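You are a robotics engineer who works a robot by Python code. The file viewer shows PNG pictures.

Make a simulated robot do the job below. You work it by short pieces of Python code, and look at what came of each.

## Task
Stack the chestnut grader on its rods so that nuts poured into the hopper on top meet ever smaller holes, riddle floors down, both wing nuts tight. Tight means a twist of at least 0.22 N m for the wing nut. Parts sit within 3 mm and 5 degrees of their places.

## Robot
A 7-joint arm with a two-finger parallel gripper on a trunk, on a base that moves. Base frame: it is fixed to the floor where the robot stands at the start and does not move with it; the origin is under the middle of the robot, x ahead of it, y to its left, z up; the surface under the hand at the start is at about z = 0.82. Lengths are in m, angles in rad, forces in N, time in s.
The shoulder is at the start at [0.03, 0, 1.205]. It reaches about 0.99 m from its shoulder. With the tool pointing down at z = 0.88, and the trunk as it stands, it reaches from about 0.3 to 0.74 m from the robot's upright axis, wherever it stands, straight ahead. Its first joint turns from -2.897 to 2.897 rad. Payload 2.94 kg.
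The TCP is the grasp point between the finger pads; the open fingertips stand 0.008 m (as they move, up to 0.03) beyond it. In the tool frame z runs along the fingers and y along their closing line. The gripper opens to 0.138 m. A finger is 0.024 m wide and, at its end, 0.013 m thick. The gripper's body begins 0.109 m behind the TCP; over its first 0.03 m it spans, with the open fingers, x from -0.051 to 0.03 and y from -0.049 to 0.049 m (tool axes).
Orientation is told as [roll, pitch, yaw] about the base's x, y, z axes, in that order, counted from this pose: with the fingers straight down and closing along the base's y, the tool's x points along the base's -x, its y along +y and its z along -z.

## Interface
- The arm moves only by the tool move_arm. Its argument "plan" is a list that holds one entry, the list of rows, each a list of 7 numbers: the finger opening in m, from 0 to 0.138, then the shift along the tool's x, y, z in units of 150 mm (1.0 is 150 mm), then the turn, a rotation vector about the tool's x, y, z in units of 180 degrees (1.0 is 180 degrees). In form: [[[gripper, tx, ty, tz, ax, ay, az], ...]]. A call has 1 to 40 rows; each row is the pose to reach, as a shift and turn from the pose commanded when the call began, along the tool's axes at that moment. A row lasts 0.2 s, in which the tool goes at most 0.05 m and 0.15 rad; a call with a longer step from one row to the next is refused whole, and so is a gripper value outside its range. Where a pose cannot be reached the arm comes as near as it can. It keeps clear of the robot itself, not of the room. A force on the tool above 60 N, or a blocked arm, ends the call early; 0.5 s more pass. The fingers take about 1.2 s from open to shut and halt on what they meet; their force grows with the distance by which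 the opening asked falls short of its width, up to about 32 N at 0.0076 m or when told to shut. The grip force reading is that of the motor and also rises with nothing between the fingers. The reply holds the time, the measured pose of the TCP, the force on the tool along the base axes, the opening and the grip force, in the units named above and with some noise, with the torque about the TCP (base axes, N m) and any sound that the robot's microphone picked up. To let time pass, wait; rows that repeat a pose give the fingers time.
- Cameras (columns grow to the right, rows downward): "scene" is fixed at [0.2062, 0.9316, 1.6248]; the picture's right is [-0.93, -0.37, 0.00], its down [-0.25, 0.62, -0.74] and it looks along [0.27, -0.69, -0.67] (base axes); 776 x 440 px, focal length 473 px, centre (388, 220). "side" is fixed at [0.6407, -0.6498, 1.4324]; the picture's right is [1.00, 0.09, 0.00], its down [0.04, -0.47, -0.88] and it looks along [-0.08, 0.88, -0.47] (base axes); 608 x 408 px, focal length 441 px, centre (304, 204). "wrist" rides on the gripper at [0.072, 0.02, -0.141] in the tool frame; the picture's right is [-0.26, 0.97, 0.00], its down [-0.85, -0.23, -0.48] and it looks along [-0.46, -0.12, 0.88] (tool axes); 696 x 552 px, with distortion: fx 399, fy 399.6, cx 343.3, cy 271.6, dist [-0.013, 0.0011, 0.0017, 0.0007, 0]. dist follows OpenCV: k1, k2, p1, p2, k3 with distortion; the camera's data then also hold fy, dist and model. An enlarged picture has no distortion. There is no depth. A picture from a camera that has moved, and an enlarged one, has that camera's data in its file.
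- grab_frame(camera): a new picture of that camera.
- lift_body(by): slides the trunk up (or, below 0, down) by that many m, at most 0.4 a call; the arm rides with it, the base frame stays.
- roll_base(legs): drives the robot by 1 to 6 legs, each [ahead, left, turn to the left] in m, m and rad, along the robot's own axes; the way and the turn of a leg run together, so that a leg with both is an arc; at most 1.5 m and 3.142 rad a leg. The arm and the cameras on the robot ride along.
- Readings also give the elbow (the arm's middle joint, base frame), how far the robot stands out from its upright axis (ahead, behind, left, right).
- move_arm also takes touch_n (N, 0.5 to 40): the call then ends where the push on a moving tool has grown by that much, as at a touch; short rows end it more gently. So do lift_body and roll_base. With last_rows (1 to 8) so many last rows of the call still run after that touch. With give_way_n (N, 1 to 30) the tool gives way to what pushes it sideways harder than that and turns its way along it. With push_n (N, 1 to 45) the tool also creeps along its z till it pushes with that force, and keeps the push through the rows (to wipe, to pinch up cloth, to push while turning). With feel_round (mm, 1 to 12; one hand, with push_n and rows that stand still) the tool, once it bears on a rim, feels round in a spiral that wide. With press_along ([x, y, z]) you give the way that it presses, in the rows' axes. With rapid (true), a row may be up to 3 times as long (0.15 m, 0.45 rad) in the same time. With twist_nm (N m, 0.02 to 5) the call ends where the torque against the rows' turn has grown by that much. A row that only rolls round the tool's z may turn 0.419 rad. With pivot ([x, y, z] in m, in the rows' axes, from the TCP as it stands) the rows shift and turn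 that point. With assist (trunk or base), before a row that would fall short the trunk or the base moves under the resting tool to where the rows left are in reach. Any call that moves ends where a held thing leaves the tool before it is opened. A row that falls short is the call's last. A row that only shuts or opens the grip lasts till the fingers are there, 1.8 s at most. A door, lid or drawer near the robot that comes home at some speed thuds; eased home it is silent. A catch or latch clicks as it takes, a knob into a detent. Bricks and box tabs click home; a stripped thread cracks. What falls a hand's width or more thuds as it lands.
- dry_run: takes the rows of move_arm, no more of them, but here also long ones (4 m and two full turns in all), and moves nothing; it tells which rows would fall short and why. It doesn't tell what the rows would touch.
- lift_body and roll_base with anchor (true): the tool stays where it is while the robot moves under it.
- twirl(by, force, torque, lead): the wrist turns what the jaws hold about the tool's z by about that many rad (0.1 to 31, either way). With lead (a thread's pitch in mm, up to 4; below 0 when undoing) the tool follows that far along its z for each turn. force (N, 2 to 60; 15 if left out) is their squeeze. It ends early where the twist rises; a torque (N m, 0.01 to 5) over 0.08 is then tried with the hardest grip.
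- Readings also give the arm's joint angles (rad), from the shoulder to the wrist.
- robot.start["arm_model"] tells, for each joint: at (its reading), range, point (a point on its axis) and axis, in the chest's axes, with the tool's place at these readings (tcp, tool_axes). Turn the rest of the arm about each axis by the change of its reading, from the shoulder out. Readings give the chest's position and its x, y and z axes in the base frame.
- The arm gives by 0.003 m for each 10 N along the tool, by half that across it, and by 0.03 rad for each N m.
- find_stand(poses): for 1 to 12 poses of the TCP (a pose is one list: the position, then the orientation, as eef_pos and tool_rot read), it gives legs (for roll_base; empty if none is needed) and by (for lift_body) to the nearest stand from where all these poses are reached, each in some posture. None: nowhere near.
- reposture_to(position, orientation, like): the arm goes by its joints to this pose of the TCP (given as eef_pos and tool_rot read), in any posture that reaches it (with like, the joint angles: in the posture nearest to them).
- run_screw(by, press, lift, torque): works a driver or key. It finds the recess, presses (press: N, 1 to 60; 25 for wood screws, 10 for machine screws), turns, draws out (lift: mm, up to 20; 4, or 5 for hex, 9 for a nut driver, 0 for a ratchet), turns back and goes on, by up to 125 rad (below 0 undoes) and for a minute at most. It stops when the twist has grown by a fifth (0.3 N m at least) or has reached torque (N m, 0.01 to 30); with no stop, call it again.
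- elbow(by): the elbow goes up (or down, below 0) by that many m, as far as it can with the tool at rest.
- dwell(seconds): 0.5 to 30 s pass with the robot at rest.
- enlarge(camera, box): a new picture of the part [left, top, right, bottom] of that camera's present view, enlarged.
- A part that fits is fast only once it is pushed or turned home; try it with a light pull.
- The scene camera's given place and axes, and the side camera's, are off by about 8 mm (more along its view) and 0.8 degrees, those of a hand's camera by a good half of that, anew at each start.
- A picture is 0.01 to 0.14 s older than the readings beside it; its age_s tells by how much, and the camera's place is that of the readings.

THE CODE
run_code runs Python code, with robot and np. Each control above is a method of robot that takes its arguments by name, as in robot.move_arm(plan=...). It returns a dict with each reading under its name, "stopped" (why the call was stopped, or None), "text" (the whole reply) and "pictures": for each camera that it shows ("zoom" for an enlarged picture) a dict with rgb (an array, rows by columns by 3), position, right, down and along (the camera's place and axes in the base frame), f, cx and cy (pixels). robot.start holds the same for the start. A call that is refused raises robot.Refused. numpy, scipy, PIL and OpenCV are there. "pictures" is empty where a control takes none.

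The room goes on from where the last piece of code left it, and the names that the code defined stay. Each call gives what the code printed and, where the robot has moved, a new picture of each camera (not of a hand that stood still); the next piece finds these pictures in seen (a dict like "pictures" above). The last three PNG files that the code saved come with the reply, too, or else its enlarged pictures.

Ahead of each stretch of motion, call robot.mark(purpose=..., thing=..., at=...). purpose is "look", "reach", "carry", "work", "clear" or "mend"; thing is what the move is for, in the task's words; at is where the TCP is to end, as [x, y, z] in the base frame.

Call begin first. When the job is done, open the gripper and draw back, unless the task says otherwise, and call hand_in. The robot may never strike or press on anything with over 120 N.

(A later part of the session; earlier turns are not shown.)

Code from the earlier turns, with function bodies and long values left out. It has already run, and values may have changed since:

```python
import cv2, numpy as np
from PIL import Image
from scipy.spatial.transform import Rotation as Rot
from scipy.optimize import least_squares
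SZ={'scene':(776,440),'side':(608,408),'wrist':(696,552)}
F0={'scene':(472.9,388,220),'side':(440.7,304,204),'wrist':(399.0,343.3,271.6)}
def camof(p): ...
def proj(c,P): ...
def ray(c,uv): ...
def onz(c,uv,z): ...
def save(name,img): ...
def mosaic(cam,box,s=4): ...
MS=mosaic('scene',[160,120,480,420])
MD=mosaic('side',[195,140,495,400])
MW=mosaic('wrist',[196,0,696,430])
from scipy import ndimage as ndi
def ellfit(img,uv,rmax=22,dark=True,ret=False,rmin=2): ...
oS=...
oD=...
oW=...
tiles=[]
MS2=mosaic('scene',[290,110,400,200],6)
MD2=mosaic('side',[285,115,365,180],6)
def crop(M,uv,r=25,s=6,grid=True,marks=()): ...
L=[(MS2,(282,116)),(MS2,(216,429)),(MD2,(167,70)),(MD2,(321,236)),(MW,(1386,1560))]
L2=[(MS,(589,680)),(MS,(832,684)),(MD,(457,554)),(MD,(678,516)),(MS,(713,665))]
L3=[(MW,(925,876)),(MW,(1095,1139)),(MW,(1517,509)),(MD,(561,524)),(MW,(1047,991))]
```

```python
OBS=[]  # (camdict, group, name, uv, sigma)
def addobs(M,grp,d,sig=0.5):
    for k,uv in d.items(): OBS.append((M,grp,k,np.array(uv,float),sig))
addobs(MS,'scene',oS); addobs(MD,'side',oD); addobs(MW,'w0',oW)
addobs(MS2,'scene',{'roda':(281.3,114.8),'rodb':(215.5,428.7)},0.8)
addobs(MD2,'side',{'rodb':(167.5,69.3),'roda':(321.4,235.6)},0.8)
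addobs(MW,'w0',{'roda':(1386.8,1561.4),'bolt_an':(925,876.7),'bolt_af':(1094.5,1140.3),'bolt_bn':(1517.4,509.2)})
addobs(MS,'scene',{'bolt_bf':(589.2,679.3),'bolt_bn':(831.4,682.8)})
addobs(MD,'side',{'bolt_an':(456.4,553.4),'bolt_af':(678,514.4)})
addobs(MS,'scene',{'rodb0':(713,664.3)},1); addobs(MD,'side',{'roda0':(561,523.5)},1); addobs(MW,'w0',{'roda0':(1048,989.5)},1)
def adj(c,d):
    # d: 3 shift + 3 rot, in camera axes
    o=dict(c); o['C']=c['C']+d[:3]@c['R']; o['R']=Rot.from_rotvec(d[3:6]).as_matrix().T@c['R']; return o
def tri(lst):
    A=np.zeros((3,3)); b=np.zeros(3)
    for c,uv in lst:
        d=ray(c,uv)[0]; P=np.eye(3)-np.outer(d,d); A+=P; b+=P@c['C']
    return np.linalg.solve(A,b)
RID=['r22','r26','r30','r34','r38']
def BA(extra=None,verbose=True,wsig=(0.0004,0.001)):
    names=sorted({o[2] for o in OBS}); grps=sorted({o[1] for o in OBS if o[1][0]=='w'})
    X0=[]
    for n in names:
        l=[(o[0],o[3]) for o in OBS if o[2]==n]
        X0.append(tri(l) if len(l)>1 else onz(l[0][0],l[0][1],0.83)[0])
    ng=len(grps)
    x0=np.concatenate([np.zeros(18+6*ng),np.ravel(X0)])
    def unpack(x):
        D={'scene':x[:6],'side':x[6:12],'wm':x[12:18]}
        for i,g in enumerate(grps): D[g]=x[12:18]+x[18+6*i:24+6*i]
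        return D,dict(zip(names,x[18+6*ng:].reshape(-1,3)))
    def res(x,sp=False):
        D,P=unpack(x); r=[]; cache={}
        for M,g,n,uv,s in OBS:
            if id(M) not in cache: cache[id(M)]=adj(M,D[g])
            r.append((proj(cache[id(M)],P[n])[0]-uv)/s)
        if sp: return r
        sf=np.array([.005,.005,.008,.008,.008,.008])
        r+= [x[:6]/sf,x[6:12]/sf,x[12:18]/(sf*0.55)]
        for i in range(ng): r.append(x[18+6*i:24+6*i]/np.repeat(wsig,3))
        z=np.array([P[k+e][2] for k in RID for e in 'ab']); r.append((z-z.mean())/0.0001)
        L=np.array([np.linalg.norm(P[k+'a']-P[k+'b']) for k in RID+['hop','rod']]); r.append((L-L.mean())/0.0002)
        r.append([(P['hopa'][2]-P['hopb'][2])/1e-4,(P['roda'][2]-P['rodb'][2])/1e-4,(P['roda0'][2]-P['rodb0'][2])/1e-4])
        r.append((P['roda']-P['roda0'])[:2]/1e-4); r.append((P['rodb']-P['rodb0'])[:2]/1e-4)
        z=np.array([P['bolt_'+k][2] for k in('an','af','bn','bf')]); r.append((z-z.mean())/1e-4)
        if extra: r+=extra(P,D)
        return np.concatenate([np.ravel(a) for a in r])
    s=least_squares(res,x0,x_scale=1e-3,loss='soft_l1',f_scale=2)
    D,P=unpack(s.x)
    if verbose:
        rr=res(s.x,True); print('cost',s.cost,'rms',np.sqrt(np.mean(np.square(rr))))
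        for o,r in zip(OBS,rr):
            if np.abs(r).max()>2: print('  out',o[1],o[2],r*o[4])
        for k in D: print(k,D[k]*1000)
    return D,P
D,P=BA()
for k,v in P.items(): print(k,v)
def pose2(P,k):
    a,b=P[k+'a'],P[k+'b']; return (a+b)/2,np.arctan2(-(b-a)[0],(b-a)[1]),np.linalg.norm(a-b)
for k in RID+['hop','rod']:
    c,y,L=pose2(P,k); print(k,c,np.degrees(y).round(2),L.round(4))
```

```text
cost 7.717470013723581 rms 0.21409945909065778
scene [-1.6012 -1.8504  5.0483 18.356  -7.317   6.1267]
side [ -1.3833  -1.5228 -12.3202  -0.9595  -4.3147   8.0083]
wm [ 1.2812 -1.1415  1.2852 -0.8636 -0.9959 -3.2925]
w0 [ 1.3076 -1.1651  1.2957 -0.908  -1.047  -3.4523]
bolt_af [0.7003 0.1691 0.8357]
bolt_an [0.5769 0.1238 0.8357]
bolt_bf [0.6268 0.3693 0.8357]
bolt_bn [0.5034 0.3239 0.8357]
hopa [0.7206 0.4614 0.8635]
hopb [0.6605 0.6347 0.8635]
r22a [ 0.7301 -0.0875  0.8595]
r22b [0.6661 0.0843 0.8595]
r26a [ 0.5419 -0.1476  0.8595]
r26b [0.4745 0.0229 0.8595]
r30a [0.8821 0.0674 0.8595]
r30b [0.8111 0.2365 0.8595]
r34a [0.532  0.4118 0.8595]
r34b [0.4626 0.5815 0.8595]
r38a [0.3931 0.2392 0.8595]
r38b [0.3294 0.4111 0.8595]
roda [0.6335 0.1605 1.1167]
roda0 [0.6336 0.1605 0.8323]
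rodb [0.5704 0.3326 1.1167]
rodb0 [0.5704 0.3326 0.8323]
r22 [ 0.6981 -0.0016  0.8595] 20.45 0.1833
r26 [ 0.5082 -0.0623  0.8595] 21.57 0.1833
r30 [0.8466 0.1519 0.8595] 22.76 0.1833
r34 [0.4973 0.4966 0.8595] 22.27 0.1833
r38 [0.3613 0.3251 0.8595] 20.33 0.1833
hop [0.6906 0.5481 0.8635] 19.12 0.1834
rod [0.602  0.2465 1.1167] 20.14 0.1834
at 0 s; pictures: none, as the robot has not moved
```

```python
cS,cD,cW=adj(MS,D['scene']),adj(MD,D['side']),adj(MW,D['w0'])
def loc(k,X):
    c,y,L=pose2(P,k); R=Rot.from_euler('z',y).as_matrix(); q=(np.atleast_2d(X)-[c[0],c[1],0])@R; return q
def glob(k,q):
    c,y,L=pose2(P,k); R=Rot.from_euler('z',y).as_matrix(); return np.atleast_2d(q)@R.T+[c[0],c[1],0]
def T(k,*l):
    X=tri(l); e=[np.linalg.norm(proj(c,X)[0]-u) for c,u in l]; return loc(k,X)[0],np.round(e,1)
print('r26 top corners')
print(T('r26',(cS,(1152,183)),(cD,(136,916)),(cW,(33,807))))
print(T('r26',(cS,(940,185)),(cD,(480,836)),(cW,(331,1121))))
print(T('r26',(cS,(1172,309)),(cD,(94,683)),(cW,(391,507))))
print(T('r26',(cS,(941,311)),(cD,(389,624)),(cW,(661,893))))
print('r22 bottom', T('r22',(cS,(865,347)),(cD,(495,674))), T('r22',(cD,(594,889)),(cW,(400,1181))))
print('tray top')
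print(T('rod',(cS,(860,401)),(cD,(422,450)),(cW,(1033,849))))
print(T('rod',(cS,(613,399)),(cD,(674,412)),(cW,(1223,1175))))
print(T('rod',(cS,(574,575)),(cD,(588,297))))
print(T('rod',(cS,(850,575)),(cD,(367,329)),(cW,(1477,577))))
print('hopper top')
print(T('hop',(cS,(504,756)),(cD,(558,240))))
print(T('hop',(cS,(145,745)),(cD,(804,213))))
print(T('hop',(cS,(32,1006)),(cD,(728,134))))
print(T('hop',(cS,(437,1021)),(cD,(508,159))))
print('hopper bottom',T('hop',(cS,(415,1066)),(cD,(551,203))), loc('hop',onz(cS,[(415,1066),(92,1055),(207,804),(464,813)],0.825)))
def ortho(c,k,z,half=(0.13,0.13),res=4000,ctr=(0,0)):
    xs=np.arange(-half[0],half[0],1/res); ys=np.arange(-half[1],half[1],1/res)
    # image: right = local -y, down = local -x
    Y,X=np.meshgrid(-ys+ctr[1],-xs+ctr[0]); G=glob(k,np.stack([X.ravel(),Y.ravel(),np.full(X.size,z)],1))
    uv=proj(c,G).astype(np.float32).reshape(X.shape+(2,))
    im=cv2.remap(c['img'],uv[...,0],uv[...,1],cv2.INTER_CUBIC)
    for v in np.arange(-120,121,10):
        p=int(round((half[1]-v/1000+ctr[1])*res)); cv2.line(im,(p,0),(p,10),(255,255,0),1); cv2.putText(im,str(v),(p-10,22),0,0.35,(255,255,0),1)
        p=int(round((half[0]-v/1000+ctr[0])*res)); cv2.line(im,(0,p),(10,p),(255,255,0),1); cv2.putText(im,str(v),(12,p+4),0,0.35,(255,255,0),1)
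    return im
save('a.png',ortho(cW,'r26',0.8595,(0.1,0.125),5000)); save('b.png',ortho(cS,'hop',0.870,(0.11,0.125),5000))
```

```text
r26 top corners
(array([-0.0744, -0.074 ,  0.8595]), array([1. , 0.6, 1.5]))
(array([ 0.0745, -0.0739,  0.8592]), array([0.4, 0.6, 0.5]))
(array([-0.0744,  0.0765,  0.8605]), array([ 6.5,  6.3, 16.4]))
(array([0.0741, 0.0731, 0.8607]), array([2.9, 2. , 4.9]))
r22 bottom (array([-0.0745,  0.0731,  0.8233]), array([0.7, 0.9])) (array([-0.0737, -0.0748,  0.8246]), array([0.2, 0.3]))
tray top
(array([-0.075 , -0.0714,  0.8829]), array([1.2, 1.4, 2.3]))
(array([ 0.0736, -0.073 ,  0.8817]), array([1.5, 2.1, 3.4]))
(array([0.0733, 0.0723, 0.8809]), array([0.7, 0.6]))
(array([-0.0749,  0.0719,  0.8821]), array([2.1, 2.4, 5.9]))
hopper top
(array([-0.0941, -0.0713,  0.8652]), array([3.1, 2.2]))
(array([ 0.0917, -0.0736,  0.863 ]), array([0.8, 0.6]))
(array([0.0922, 0.0731, 0.8624]), array([0.8, 0.4]))
(array([-0.0913,  0.0733,  0.8624]), array([1.8, 1. ]))
hopper bottom (array([-0.0646,  0.0689,  0.8194]), array([19.5, 11.3])) [[-0.0757  0.0748  0.825 ]
 [ 0.0749  0.0751  0.825 ]
 [ 0.0676 -0.0666  0.825 ]
 [-0.0669 -0.0659  0.825 ]]
at 0 s; pictures: a.png, b.png
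```

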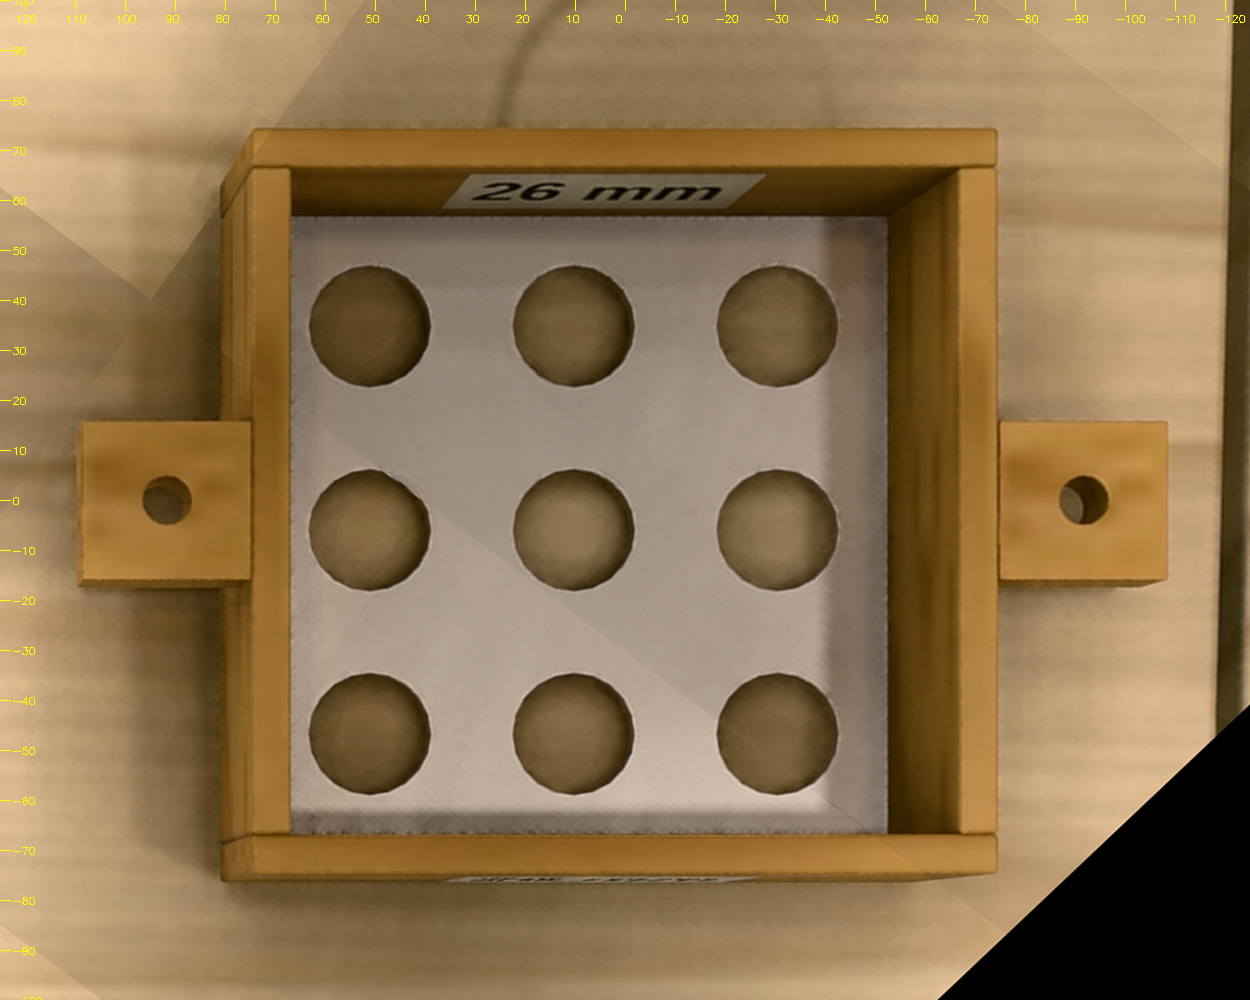

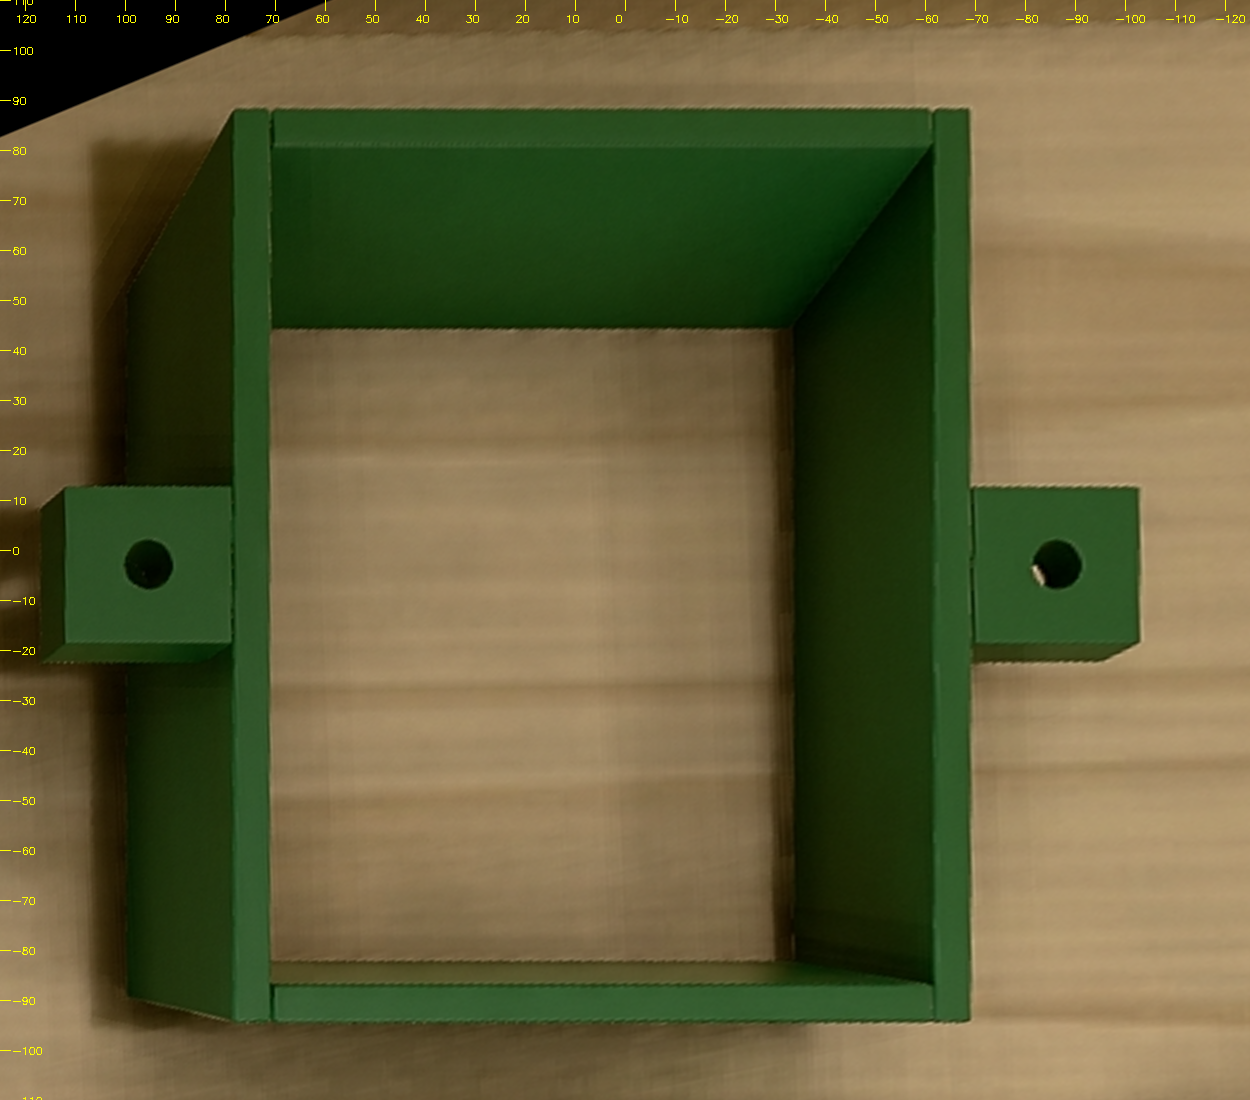

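```python
yaw0=pose2(P,'rod')[1]
print('edge',onz(cS,[(1185,175),(1280,740)],0.824), onz(cD,[(0,330),(72,1035)],0.824))
e=onz(cS,[(1185,175),(1280,740)],0.824); print(e[:,:2]@[np.cos(yaw0),np.sin(yaw0)])
print('wall',onz(cS,[(363,167),(0,1020)],0.824)[:,:2]@[np.cos(yaw0),np.sin(yaw0)])
print('nuts',onz(cS,[(1039.5,998),(481,560)],0.834))
poses=[]
for k in RID:
    g=glob(k,[-0.0705,0,0.865])[0]; y=pose2(P,k)[1]+np.pi/2
    poses.append(list(g)+[0,0,y]); print(k,g,np.hypot(*g[:2]),robot.find_stand(poses=[poses[-1]])['text'])
for z in(0.92,1.17): poses.append(list(glob('rod',[-0.0705,0,z])[0])+[0,0,yaw0+np.pi/2])
print(robot.find_stand(poses=poses)['text'])
r=robot.enlarge(camera='scene',box=[460,180,776,440])
r=robot.enlarge(camera='side',box=[130,0,280,150])
r=robot.enlarge(camera='side',box=[0,150,260,408])
```

```text
edge [[ 0.4576 -0.2282  0.824 ]
 [ 0.2696  0.2652  0.824 ]] [[ 0.2404  0.3649  0.824 ]
 [ 0.4442 -0.1897  0.824 ]]
[0.351  0.3445]
wall [0.966  0.9634]
nuts [[0.3378 0.4625 0.834 ]
 [0.7302 0.3113 0.834 ]]
r22 [ 0.632  -0.0262  0.865 ] 0.6325873206459308 legs: [[0.075, 0.0, 0.0]]
by: 0.0
r26 [ 0.4427 -0.0883  0.865 ] 0.4513751551688129 legs: []
by: 0.0
r30 [0.7816 0.1247 0.865 ] 0.7914664779581917 legs: [[0.225, 0.075, 0.0]]
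by: -0.3
r34 [0.4321 0.4699 0.865 ] 0.638353943352545 legs: [[0.0, 0.075, 0.0]]
by: 0.0
r38 [0.2952 0.3007 0.865 ] 0.4213342808764841 legs: []
by: 0.0
legs: [[0.15, 0.0, 0.0]]
by: 0.0
at 0 s; pictures: scene, wrist, side, 050_zoom.png, 051_zoom.png, 052_zoom.png
```

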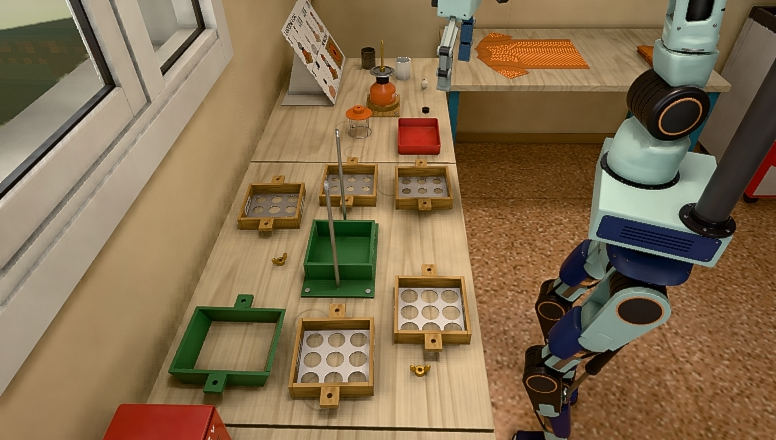

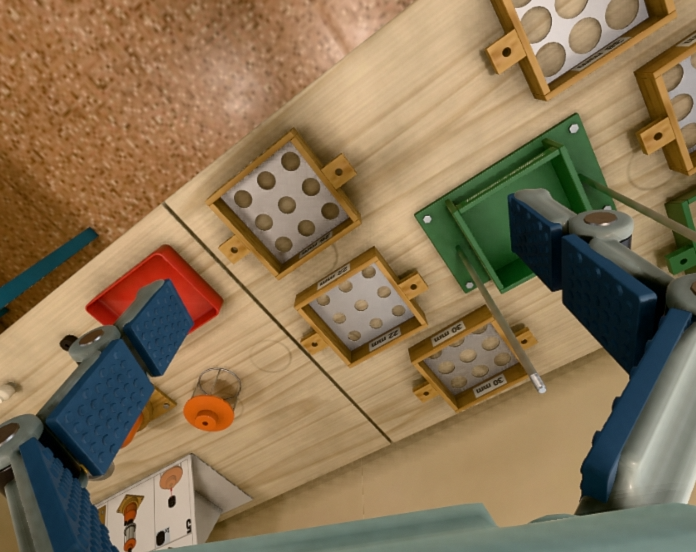

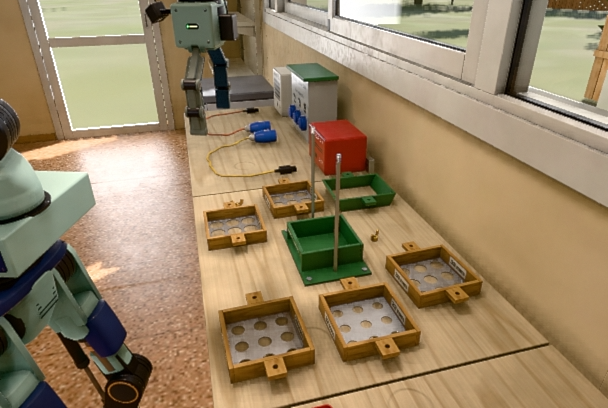

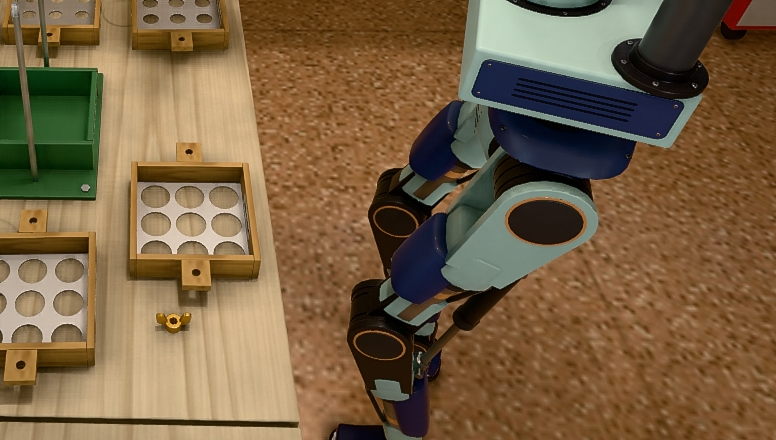

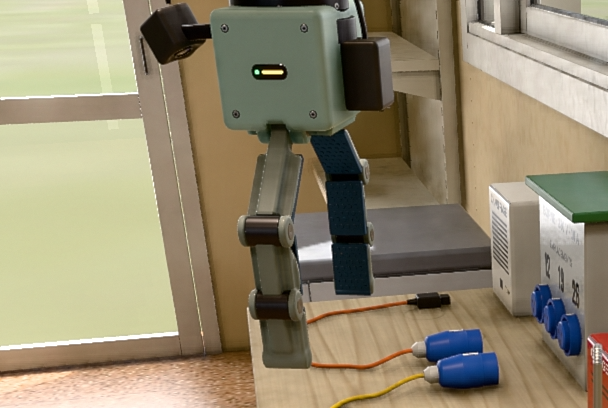

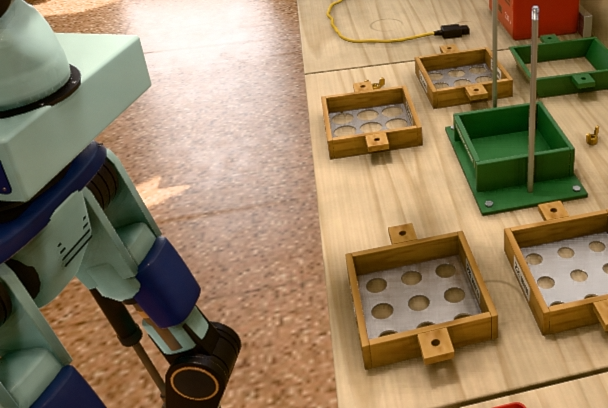

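```python
N1s=mosaic('scene',[395,350,445,390],6); N2s=mosaic('scene',[255,240,305,280],6)
N1d=mosaic('side',[215,185,265,225],6); N2d=mosaic('side',[350,215,400,255],6)
save('t.png',np.vstack([np.hstack([crop(N1s,(150,125),75,5),crop(N2s,(150,125),75,5)]),np.hstack([crop(N1d,(130,110),75,5),crop(N2d,(148,125),75,5)])]))
g=MD2['img'].astype(float).mean(2)[243:286,316:327].mean(1); g=g-ndi.gaussian_filter1d(g,3)
fr=np.linspace(0.1,0.45,500); a=[abs((g*np.exp(2j*np.pi*f*np.arange(len(g)))).sum()) for f in fr]; per=1/fr[np.argmax(a)]
c=adj(MD2,D['side']); u=proj(c,[P['roda'],P['roda']-[0,0,0.02]]); print(u,per,'pitch mm',per/(u[1,1]-u[0,1])*20)
```

```text
[[321.6251 235.7728]
 [319.9608 291.8525]] 3.515322296583304 pitch mm 1.2536867779786802
at 0 s; pictures: t.png
```

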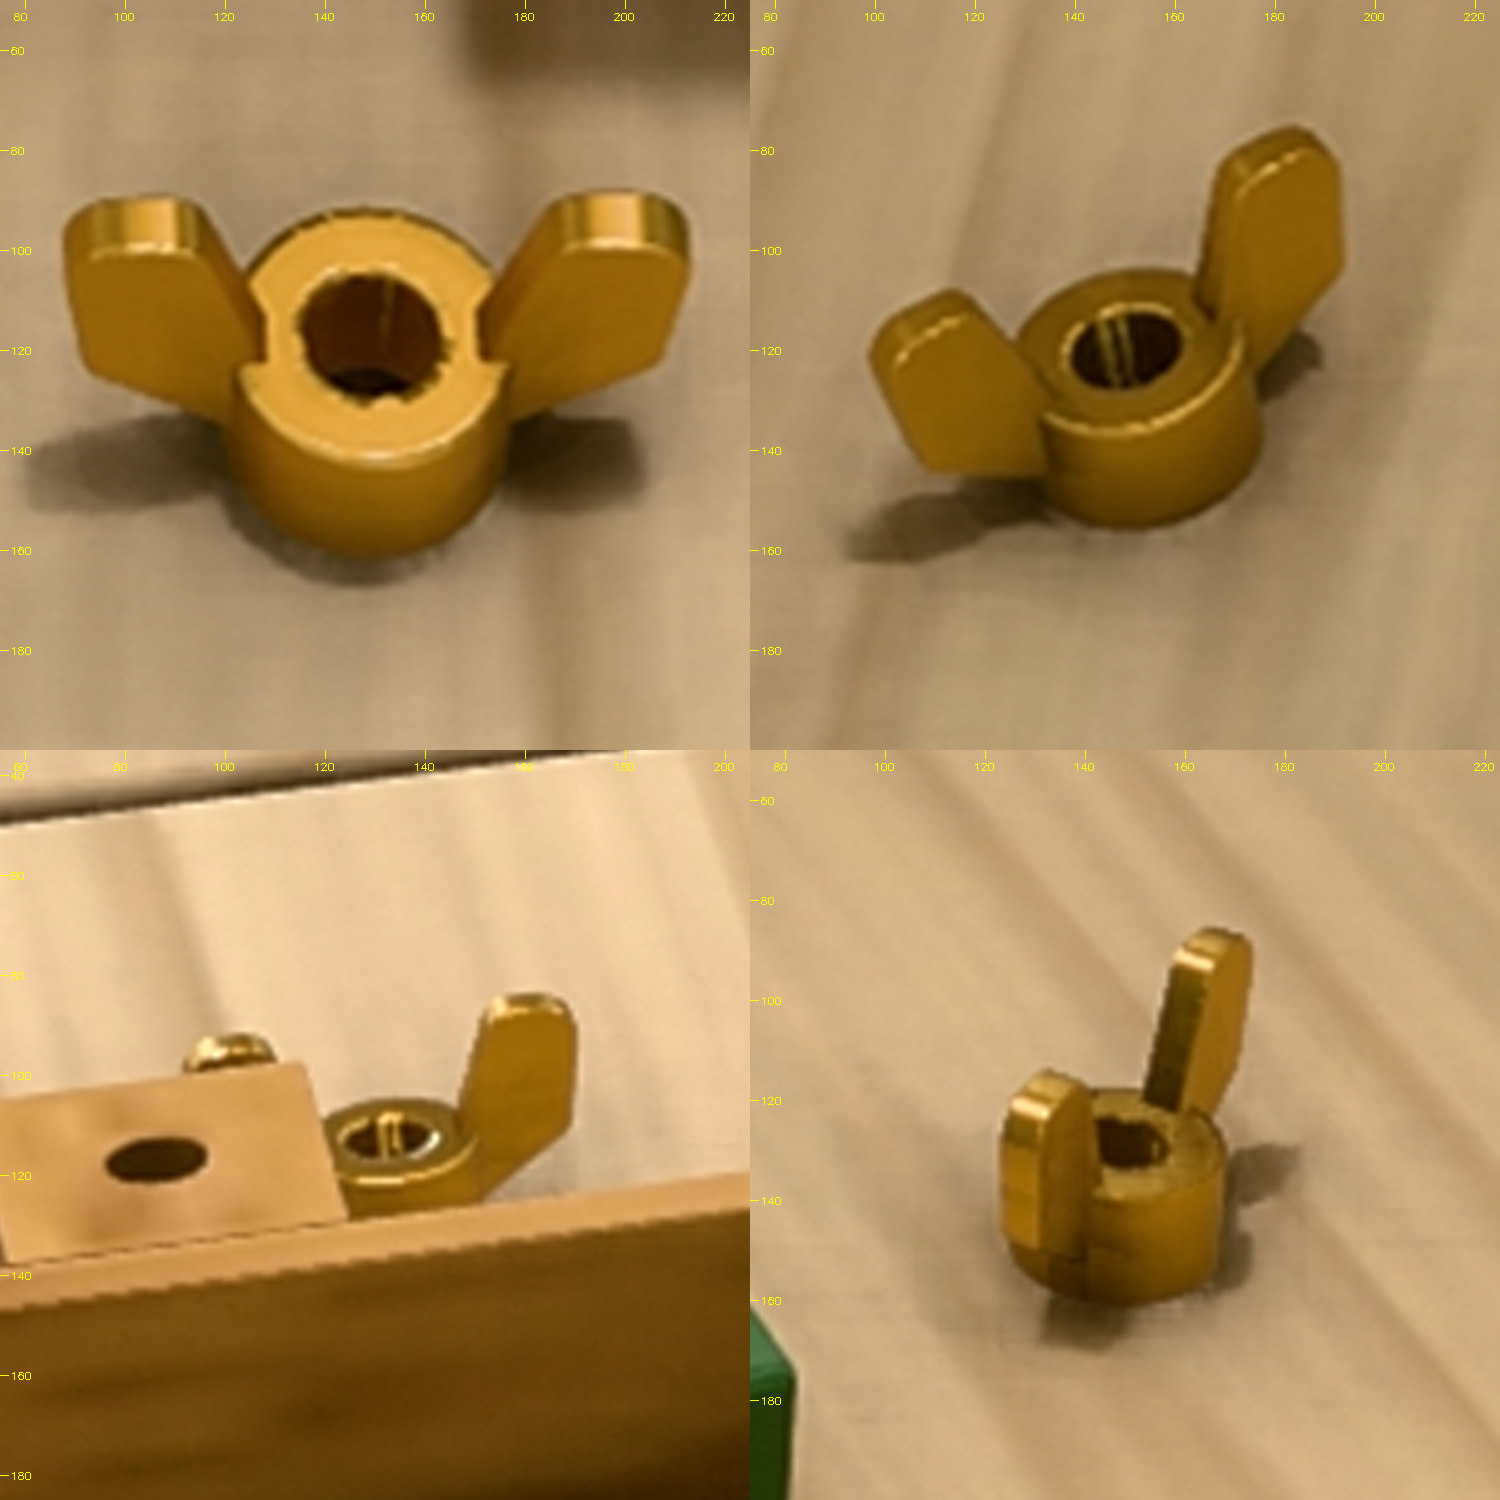

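```python
addobs(N1s,'scene',{'n1':(149.5,117)},0.7); addobs(N1d,'side',{'n1':(132.5,112.3)},0.7)
addobs(N2s,'scene',{'n2':(150.3,119.5)},0.7); addobs(N2d,'side',{'n2':(147,128.3)},0.7)
addobs(N1s,'scene',{'n1w1':(104.5,94.5),'n1w2':(197,93.5)},1); addobs(N1d,'side',{'n1w1':(161,85.5),'n1w2':(101.5,93.5)},1)
addobs(N2s,'scene',{'n2w1':(110,113),'n2w2':(179,79)},1); addobs(N2d,'side',{'n2w1':(166,88),'n2w2':(132,116.5)},1)
D,P=BA()
for n in('n1','n2'):
    w=P[n+'w1']-P[n+'w2']; print(n,P[n],(P[n+'w1']+P[n+'w2'])/2,np.linalg.norm(w),np.degrees(np.arctan2(w[1],w[0])))
c=adj(N1s,D['scene'])
for a,b,z in(((121,118),(178,116),P['n1'][2]),((88,103),(213,102),P['n1w1'][2]-0.003),((135,117),(164,117),P['n1'][2]),((104,89),(104,100),P['n1w1'][2])):
    q=onz(c,[a,b],z); print(np.linalg.norm(q[0]-q[1]))
for z in(0.822,0.824,0.826): print(z,onz(c,[(149,161.5)],z)[0]-P['n1'])
```

```text
cost 8.680723946595709 rms 0.22952866807289313
scene [-1.6411 -1.7791  5.2051 18.4755 -7.2342  6.1235]
side [ -1.3334  -1.5728 -12.4093  -0.9889  -4.4268   8.0202]
wm [ 1.2643 -1.1559  1.2339 -0.8842 -1.0732 -3.3191]
w0 [ 1.2904 -1.1799  1.244  -0.9296 -1.1282 -3.48  ]
n1 [0.3377 0.4629 0.835 ] [0.3379 0.4628 0.8477] 0.02856746132946752 21.73761062464535
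n2 [0.7303 0.3117 0.8349] [0.7303 0.3118 0.8479] 0.02938037332038683 58.081779491566024
0.017682002944335282
0.03839045823896489
0.008973324513829595
0.0037940971480139784
0.822 [-0.0027  0.007  -0.013 ]
0.824 [-0.003   0.0081 -0.011 ]
0.826 [-0.0033  0.0093 -0.009 ]
at 0 s; pictures: none, as the robot has not moved
```

```python
R0=np.diag([-1.,1,-1])
def Rrpy(rpy): return Rot.from_euler('xyz',rpy).as_matrix()@R0
def Ryaw(y): return Rrpy([0,0,y])
def rpyof(R): return Rot.from_matrix(R@R0).as_euler('xyz')
def meas(r): return np.array(r['eef_pos'],float),Rrpy(r['tool_rot'])
ST={'p':None,'R':None,'g':0.138,'r':robot.start}
def sync(r): ST['p'],ST['R']=meas(r); ST['r']=r
def show(r):
    print('t',r['time_s'],'stop:',r['stopped'],'pos',r['eef_pos'],'rot',r['tool_rot'],'F',r['contact_force'],'T',r['ft_torque'],'w',r['gripper_width'],r['grasp_force'],'q',r['joint angles'],'el',r['elbow'])
    ex=[l for l in r['text'].split('\n') if not l.startswith(('time_s','eef_pos','tool_rot','contact_force','ft_torque','gripper_width','grasp_force','joint angles','elbow','trunk travel','robot x','stands out','chest'))]
    if ex: print('   ',ex)
def rows_of(poses):
    p0,Rc=ST['p'],ST['R']; out=[]
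    for p,R,g in poses:
        t=Rc.T@(np.asarray(p)-p0)/0.15; a=Rot.from_matrix(Rc.T@R).as_rotvec()/np.pi
        out.append([float(np.clip(g,0,0.138))]+[float(v) for v in t]+[float(v) for v in a])
    return out
def path(wps,v=0.22,w=0.65,blend=0.05,acc=0.6,hold=0,vend=None):
    """wps: list of (p,R,g[,blend]); smooth rows from the commanded pose"""
    W=[(ST['p'],ST['R'],ST['g'])]+[tuple(x) for x in wps]
    Ps=np.array([x[0] for x in W],float); G=np.array([x[2] for x in W])
    rv=np.array([Rot.from_matrix(W[0][1].T@x[1]).as_rotvec() for x in W])
    k=v/w
    X=np.hstack([Ps,rv*k,G[:,None]*1e-3])
    seg=np.linalg.norm(np.diff(X[:,:6],axis=0),axis=1)+1e-9
    pts=[X[0]]
    for i in range(1,len(X)-1):
        b=W[i][3] if len(W[i])>3 else blend
        b0=min(b,seg[i-1]*(0.5 if i>1 else 0.9)); b1=min(b,seg[i]*(0.5 if i<len(X)-2 else 0.9))
        A=X[i]+(X[i-1]-X[i])*b0/seg[i-1]; B=X[i]+(X[i+1]-X[i])*b1/seg[i]
        for t in np.linspace(0,1,15): pts.append((1-t)**2*A+2*t*(1-t)*X[i]+t*t*B)
    pts.append(X[-1]); pts=np.array(pts)
    d=np.diff(pts,axis=0); ds=np.maximum(np.linalg.norm(d[:,:3],axis=1),np.linalg.norm(d[:,3:6],axis=1))+1e-9
    s=np.concatenate([[0],np.cumsum(ds)]); L=s[-1]
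    ta=min(acc,np.sqrt(L/v*acc)); vm=v*ta/acc; Tt=L/vm+ta
    n=max(1,int(np.ceil(Tt/0.2))); out=[]
    for t in np.arange(1,n+1)/n*Tt:
        u=0.5*vm*t*t/ta if t<ta else (L-0.5*vm*(Tt-t)**2/ta if t>Tt-ta else vm*(t-ta/2))
        x=np.array([np.interp(u,s,pts[:,j]) for j in range(7)])
        out.append((x[:3],W[0][1]@Rot.from_rotvec(x[3:6]/k).as_matrix(),x[6]*1e3))
    return out+[out[-1]]*hold
def run(poses,quiet=False,**kw):
    assert len(poses)<=40,len(poses)
    r=robot.move_arm(plan=[rows_of(poses)],**kw)
    if r['stopped']: sync(r); ST['g']=poses[-1][2]
    else: ST['p'],ST['R'],ST['g']=np.array(poses[-1][0],float),poses[-1][1],poses[-1][2]; ST['r']=r
    if not quiet:
        show(r); p,R=meas(r); print('    err mm',(p-poses[-1][0])*1000,'mrad',Rot.from_matrix(R@poses[-1][1].T).as_rotvec()*1000)
    return r
def dry(poses): print(len(poses),robot.dry_run(plan=[rows_of(poses)])['text'])
ex=np.array([np.cos(yaw0),np.sin(yaw0),0]); ey=np.array([-np.sin(yaw0),np.cos(yaw0),0]); ez=np.array([0,0,1.])
b=0.060*ex-0.055*ey; print(b)
robot.mark(purpose='reach',thing='far wing nut',at=[0.730,0.312,0.856])
r=robot.roll_base(legs=[[float(b[0]),float(b[1]),0.0]]); print(r['text']); sync(r)
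```

```text
[ 0.0753 -0.031   0.    ]
time_s: 1.3
eef_pos: [0.4979, 0.0126, 1.2239]
tool_rot: [0.0, 0.0, 0.0]
contact_force: [-0.3, 0.1, 0.5]
ft_torque: [0.0, 0.02, -0.04]
gripper_width: 0.138
grasp_force: 0.1
joint angles: [-0.407, 0.045, -0.309, 1.812, 0.014, 1.285, 0.094]
elbow: [0.1538, -0.0206, 1.5648]
trunk travel left (down, up): [-0.425, 0.029]
robot x, y, heading: [0.0766, -0.0321, 0.002]
stands out: [0.475, 0.283, 0.283, 0.283]
chest position: [0.0762, -0.0308, 1.2044]
chest axes: [[1.0, -0.0001, -0.0004], [0.0001, 1.0, 0.0001], [0.0004, -0.0001, 1.0]]
at 1 s; pictures: scene, wrist, side
```

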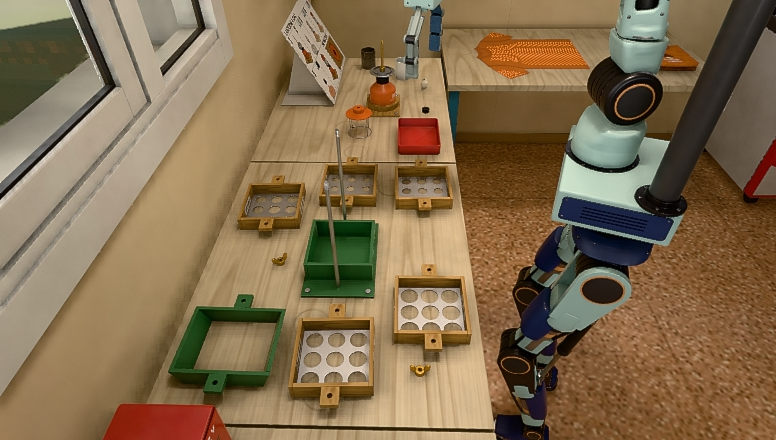

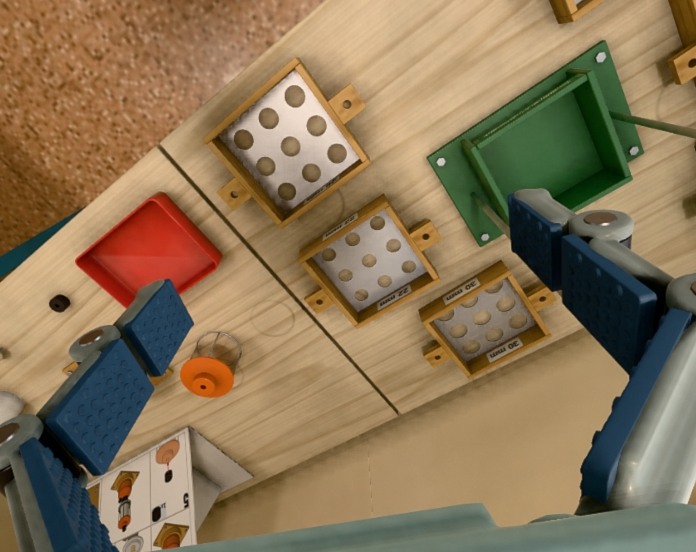

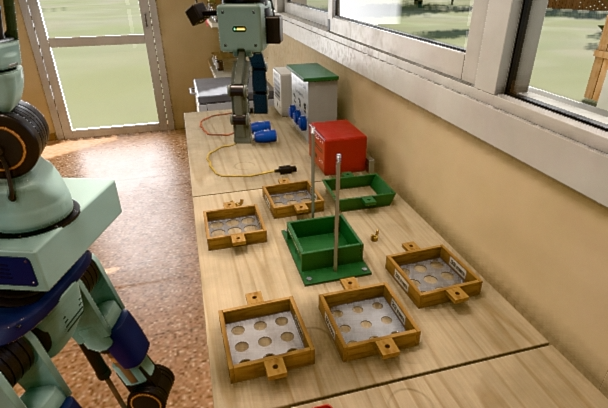

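```python
def zoomat(cam,X,s=6,base=None):
    """enlarged view about world point X; returns raw camera dict with img"""
    W,H=SZ[cam]; p=base if base is not None else robot.grab_frame(camera=cam)['pictures'][cam]
    c=adj(camof(p),D['wm' if cam=='wrist' else cam]); u=proj(c,X)[0]
    w,h=int(W/s),int(H/s)
    if ((X-c['C'])@c['R'][2])<0 or not(3<u[0]<W-3 and 3<u[1]<H-3): return None
    x0=int(np.clip(u[0]-w/2,0,W-w)); y0=int(np.clip(u[1]-h/2,0,H-h))
    z=robot.enlarge(camera=cam,box=[x0,y0,x0+w,y0+h])['pictures']['zoom']
    M=camof(z); M['cx']-=0.5; M['cy']-=0.5; M['img']=z['rgb']; return M
def tile(M,u,rad,e=None,label='',px=160,marks=()):
    s=px/(2*rad); A=np.array([[s,0,px/2-u[0]*s],[0,s,px/2-u[1]*s]])
    t=cv2.warpAffine(M['img'],A,(px,px),flags=cv2.INTER_CUBIC)
    if e is not None: cv2.ellipse(t,(tuple(A@[e[0][0],e[0][1],1]),(e[1][0]*s,e[1][1]*s),e[2]),(255,0,0),1)
    for m in marks: cv2.drawMarker(t,tuple(int(round(v)) for v in A@[m[0],m[1],1]),(0,255,255),0,7,1)
    cv2.putText(t,label,(2,12),0,0.4,(255,255,0),1); return t
def sheet(ts,n=8,name='t.png'):
    ts=list(ts)
    while len(ts)%n and len(ts)>n: ts.append(np.zeros_like(ts[0]))
    save(name,np.vstack([np.hstack(ts[i:i+n]) for i in range(0,len(ts),n)]))
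def collect(names,cam='wrist',PP=None):
    PP=PP or P
    base=robot.grab_frame(camera=cam)['pictures'][cam]; out={}; ts=[]
    for n in names:
        d=np.linalg.norm(PP[n]-base['position'])
        M=zoomat(cam,PP[n],s=float(np.clip(d*12,2,6)),base=base)
        if M is None: continue
        u=proj(adj(M,D['wm' if cam=='wrist' else cam]),PP[n])[0]
        z=(PP[n]-M['C'])@M['R'][2]
        rr={'bol':0.006,'rod':0.0029}.get(n[:3],0.005)*M['f']/z*d/z
        try: c,e,r=ellfit(M['img'],u,rr*1.35+2,dark=n[:3] not in('bol','rod'),ret=True,rmin=rr*0.25)
        except Exception: continue
        out[n]=(M,c,e,r,u); ts.append(tile(M,u,rr*2.2,e,'%s %.1f'%(n,r),marks=[u]))
    sheet(ts); return out
def accept(o,grp,names,sig=0.7):
    for n in names: addobs(o[n][0],grp,{n:o[n][1]},sig)
HOLES=[k+e for k in RID+['hop'] for e in 'ab']; BOLTS=['bolt_'+k for k in('an','af','bn','bf')]
o1=collect(HOLES+BOLTS+['roda','rodb'])
psi=np.radians(58.1); Rn2=Ryaw(psi)@Rot.from_rotvec([0,-np.radians(5),0]).as_matrix(); print(Rn2[:,2])
pre=P['n2']*[1,1,0]+[0,0,0.86]-Rn2[:,2]*0.055
cen=pose2(P,'rod')[0]*[1,1,0]
pl=path([(cen+0.085*ex+0.005*ey+1.17*ez,Rn2,0.06,0.09),(pre,Rn2,0.045)]); dry(pl)
print([np.round(loc('rod',x[0])[0],3).tolist() for x in pl])
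```

```text
[ 0.0461  0.074  -0.9962]
17 every row is in reach
[[-0.173, -0.18, 1.223], [-0.158, -0.169, 1.22], [-0.132, -0.151, 1.214], [-0.1, -0.127, 1.208], [-0.067, -0.104, 1.201], [-0.035, -0.081, 1.195], [-0.003, -0.058, 1.188], [0.029, -0.035, 1.181], [0.061, -0.013, 1.168], [0.085, 0.001, 1.137], [0.1, 0.007, 1.098], [0.109, 0.009, 1.057], [0.118, 0.01, 1.015], [0.127, 0.012, 0.974], [0.134, 0.013, 0.941], [0.138, 0.014, 0.921], [0.139, 0.014, 0.915]]
at 1 s; pictures: scene, wrist, side, t.png
```

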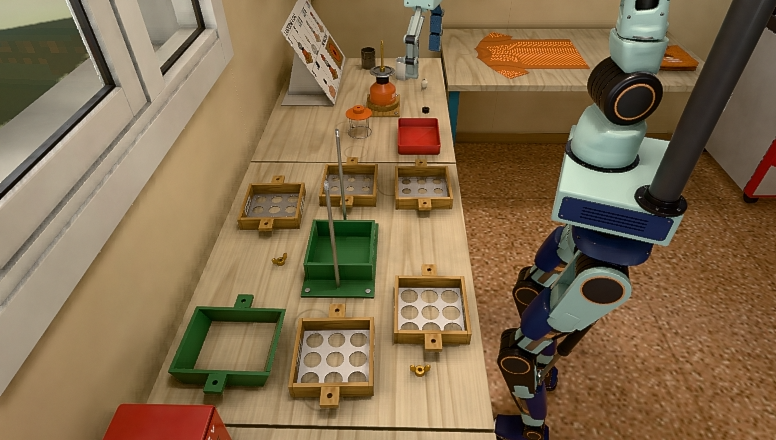

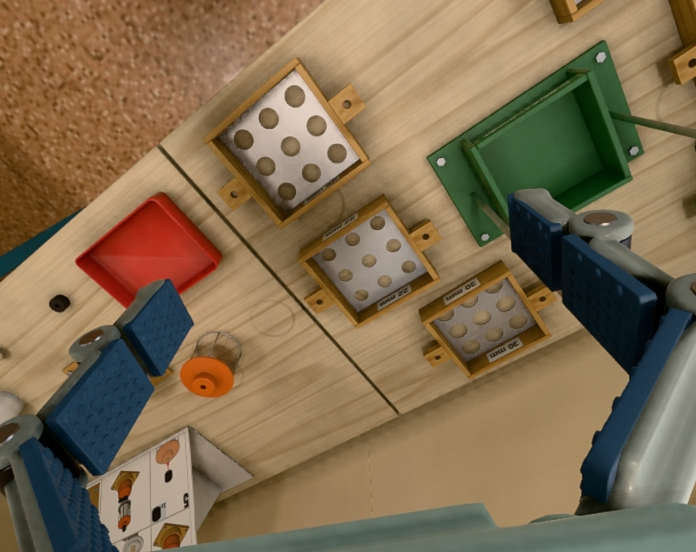

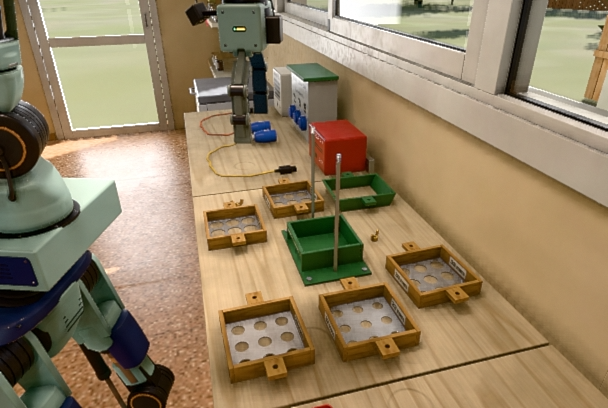

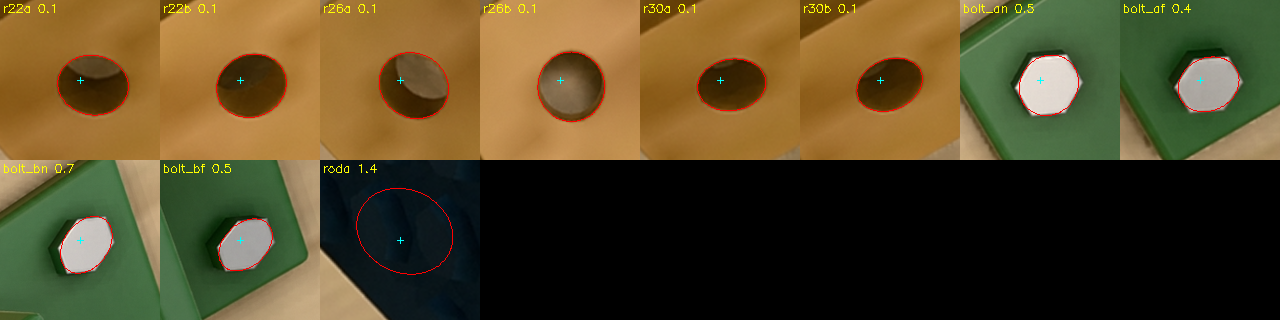

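```python
for n in ['r22a','r22b','r26a','bolt_an']:
    M=o1[n][0]; print(M['C'],M['R'].ravel(),o1[n][1]-o1[n][4],M['f'])
print(MW['C'],MW['R'].ravel())
for i in range(3):
    r=robot.grab_frame(camera='wrist'); print({k:v for k,v in r['pictures']['wrist'].items() if k in('position','right','along')}, r['text'])
print({k:v for k,v in seen['wrist'].items() if k!='rgb'})
accept(o1,'w1',['r22a','r22b','r26a','r26b','r30a','r30b']); accept(o1,'w1',BOLTS,1.2)
D,P=BA(wsig=(0.0006,0.002))
for k in RID+['hop','rod']:
    c,y,L=pose2(P,k); print(k,c,np.degrees(y).round(2),L.round(4))
save('t.png',np.zeros((8,8,3)))
```

```text
[0.4266 0.0324 1.3658] [ 0.262   0.9651  0.0009  0.8487 -0.2308  0.4759  0.4595 -0.1239 -0.8795] [6.9296 2.57  ] 2384.0
[0.4266 0.0324 1.3658] [ 0.262   0.9651  0.0009  0.8487 -0.2308  0.4759  0.4595 -0.1239 -0.8795] [6.6983 3.2246] 2377.5
[0.4266 0.0324 1.3658] [ 0.262   0.9651  0.0009  0.8487 -0.2308  0.4759  0.4595 -0.1239 -0.8795] [8.841  3.3664] 2364.6
[0.4266 0.0324 1.3658] [ 0.262   0.9651  0.0009  0.8487 -0.2308  0.4759  0.4595 -0.1239 -0.8795] [6.6583 3.8205] 2362.6
[0.3508 0.0618 1.3663] [ 0.2621  0.965   0.0006  0.8489 -0.2309  0.4755  0.459  -0.1241 -0.8797]
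{'position': array([0.4266, 0.0324, 1.3658]), 'right': array([0.262 , 0.9651, 0.0009]), 'along': array([ 0.4595, -0.1239, -0.8795])} taken
{'position': array([0.4266, 0.0324, 1.3658]), 'right': array([0.262 , 0.9651, 0.0009]), 'along': array([ 0.4595, -0.1239, -0.8795])} taken
{'position': array([0.4266, 0.0324, 1.3658]), 'right': array([0.262 , 0.9651, 0.0009]), 'along': array([ 0.4595, -0.1239, -0.8795])} taken
{'position': array([0.4266, 0.0324, 1.3658]), 'right': array([0.262 , 0.9651, 0.0009]), 'down': array([ 0.8487, -0.2308,  0.4759]), 'along': array([ 0.4595, -0.1239, -0.8795]), 'f': 399.0, 'cx': 343.3, 'cy': 271.6, 'fy': 399.6, 'dist': array([-0.013 ,  0.0011,  0.0017,  0.0007,  0.    ]), 'model': 'radial', 'age_s': 0.041}
cost 10.060000487021323 rms 0.2245775452020307
scene [-1.2621 -1.023   3.828  18.4392 -7.961   5.5466]
side [ -0.2088  -1.4174 -12.9136  -0.9973  -5.2437   7.5774]
wm [ 1.0406 -1.1891  0.8971 -0.5031 -1.0568 -3.9365]
w0 [ 1.5319 -1.1739  1.2597 -0.9447 -0.5858 -4.2682]
w1 [ 0.6092 -1.2598  0.5533 -0.1668 -1.7516 -4.3506]
r22 [ 0.6987 -0.0011  0.8589] 20.5 0.1836
r26 [ 0.5086 -0.0621  0.8589] 21.63 0.1836
r30 [0.8472 0.1527 0.8589] 22.82 0.1835
r34 [0.4972 0.4976 0.8589] 22.32 0.1836
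r38 [0.3611 0.3257 0.8589] 20.37 0.1836
hop [0.6906 0.5492 0.8629] 19.17 0.1836
rod [0.6022 0.2473 1.1164] 20.2 0.1836
at 1 s; pictures: t.png
```

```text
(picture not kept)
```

```python
pre=P['n2']*[1,1,0]+[0,0,0.858]-Rn2[:,2]*0.045
pl=path([(cen+0.085*ex+0.005*ey+1.17*ez,Rn2,0.05,0.09),(pre,Rn2,0.036)],hold=1)
robot.mark(purpose='reach',thing='far wing nut',at=pre.tolist())
r=run(pl)
```

```text
t 5.2 stop: None pos [0.729, 0.3088, 0.902] rot [-0.001, -0.089, 1.013] F [-0.4, 0.3, -0.4] T [-0.01, -0.01, 0.0] w 0.037 0.1 q [-0.482, 1.265, 0.003, 0.71, 0.045, 1.089, -0.55] el [0.4178, 0.1327, 1.2803]
    ["joints allow a turn about the tool's z of: [3.84, -2.618]"]
    err mm [ 0.3817 -0.5691 -0.8288] mrad [ 0.9444 -1.7622 -1.1243]
at 5 s; pictures: scene, wrist, side
```

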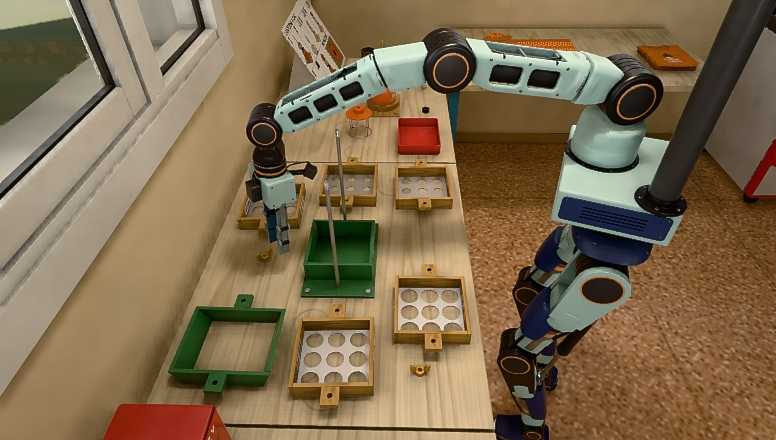

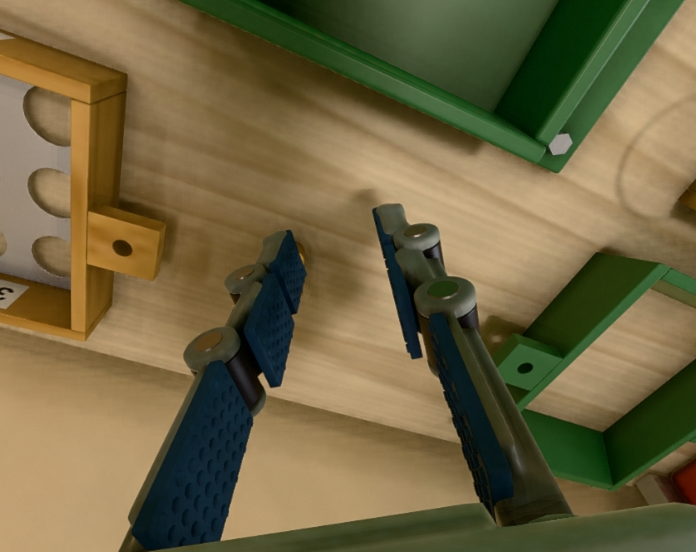

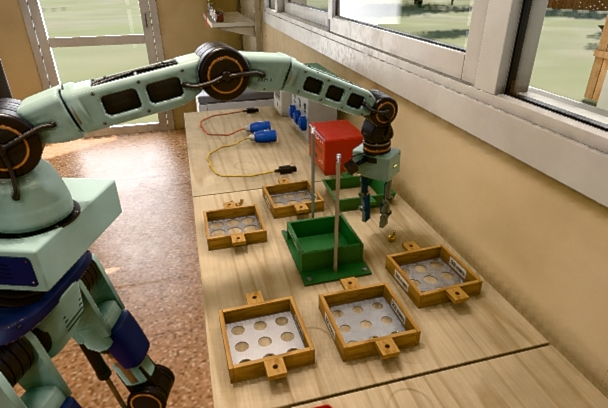

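```python
print(r['text'])
N2s=mosaic('scene',[235,215,305,280],6); N2d=mosaic('side',[355,195,425,255],6)
save('a.png',np.hstack([crop(N2s,(210,195),195,2),crop(N2d,(210,180),195,2)]))
d=[np.abs(seen[c]['rgb'].astype(int)-robot.start['pictures'][c]['rgb']).sum(2) for c in('scene','side')]
save('b.png',np.hstack([cv2.resize(d[0][120:420,150:490].astype(np.float32),None,fx=2,fy=2),cv2.resize(d[1][108:408,180:500].astype(np.float32),None,fx=2,fy=2)])[...,None].repeat(3,2)*2)
save('c.png',np.hstack([crop(N2s,(175,245),70,5),crop(N2d,(222,245),70,5)]))
```

```text
time_s: 5.2
eef_pos: [0.729, 0.3088, 0.902]
tool_rot: [-0.001, -0.089, 1.013]
contact_force: [-0.4, 0.3, -0.4]
ft_torque: [-0.01, -0.01, 0.0]
gripper_width: 0.037
grasp_force: 0.1
joint angles: [-0.482, 1.265, 0.003, 0.71, 0.045, 1.089, -0.55]
elbow: [0.4178, 0.1327, 1.2803]
joints allow a turn about the tool's z of: [3.84, -2.618]
trunk travel left (down, up): [-0.425, 0.029]
robot x, y, heading: [0.077, -0.0323, 0.002]
stands out: [0.704, 0.283, 0.382, 0.283]
chest position: [0.0763, -0.0309, 1.2044]
chest axes: [[1.0, 0.0, 0.0], [0.0, 1.0, 0.0], [0.0, 0.0, 1.0]]
at 5 s; pictures: a.png, b.png, c.png
```

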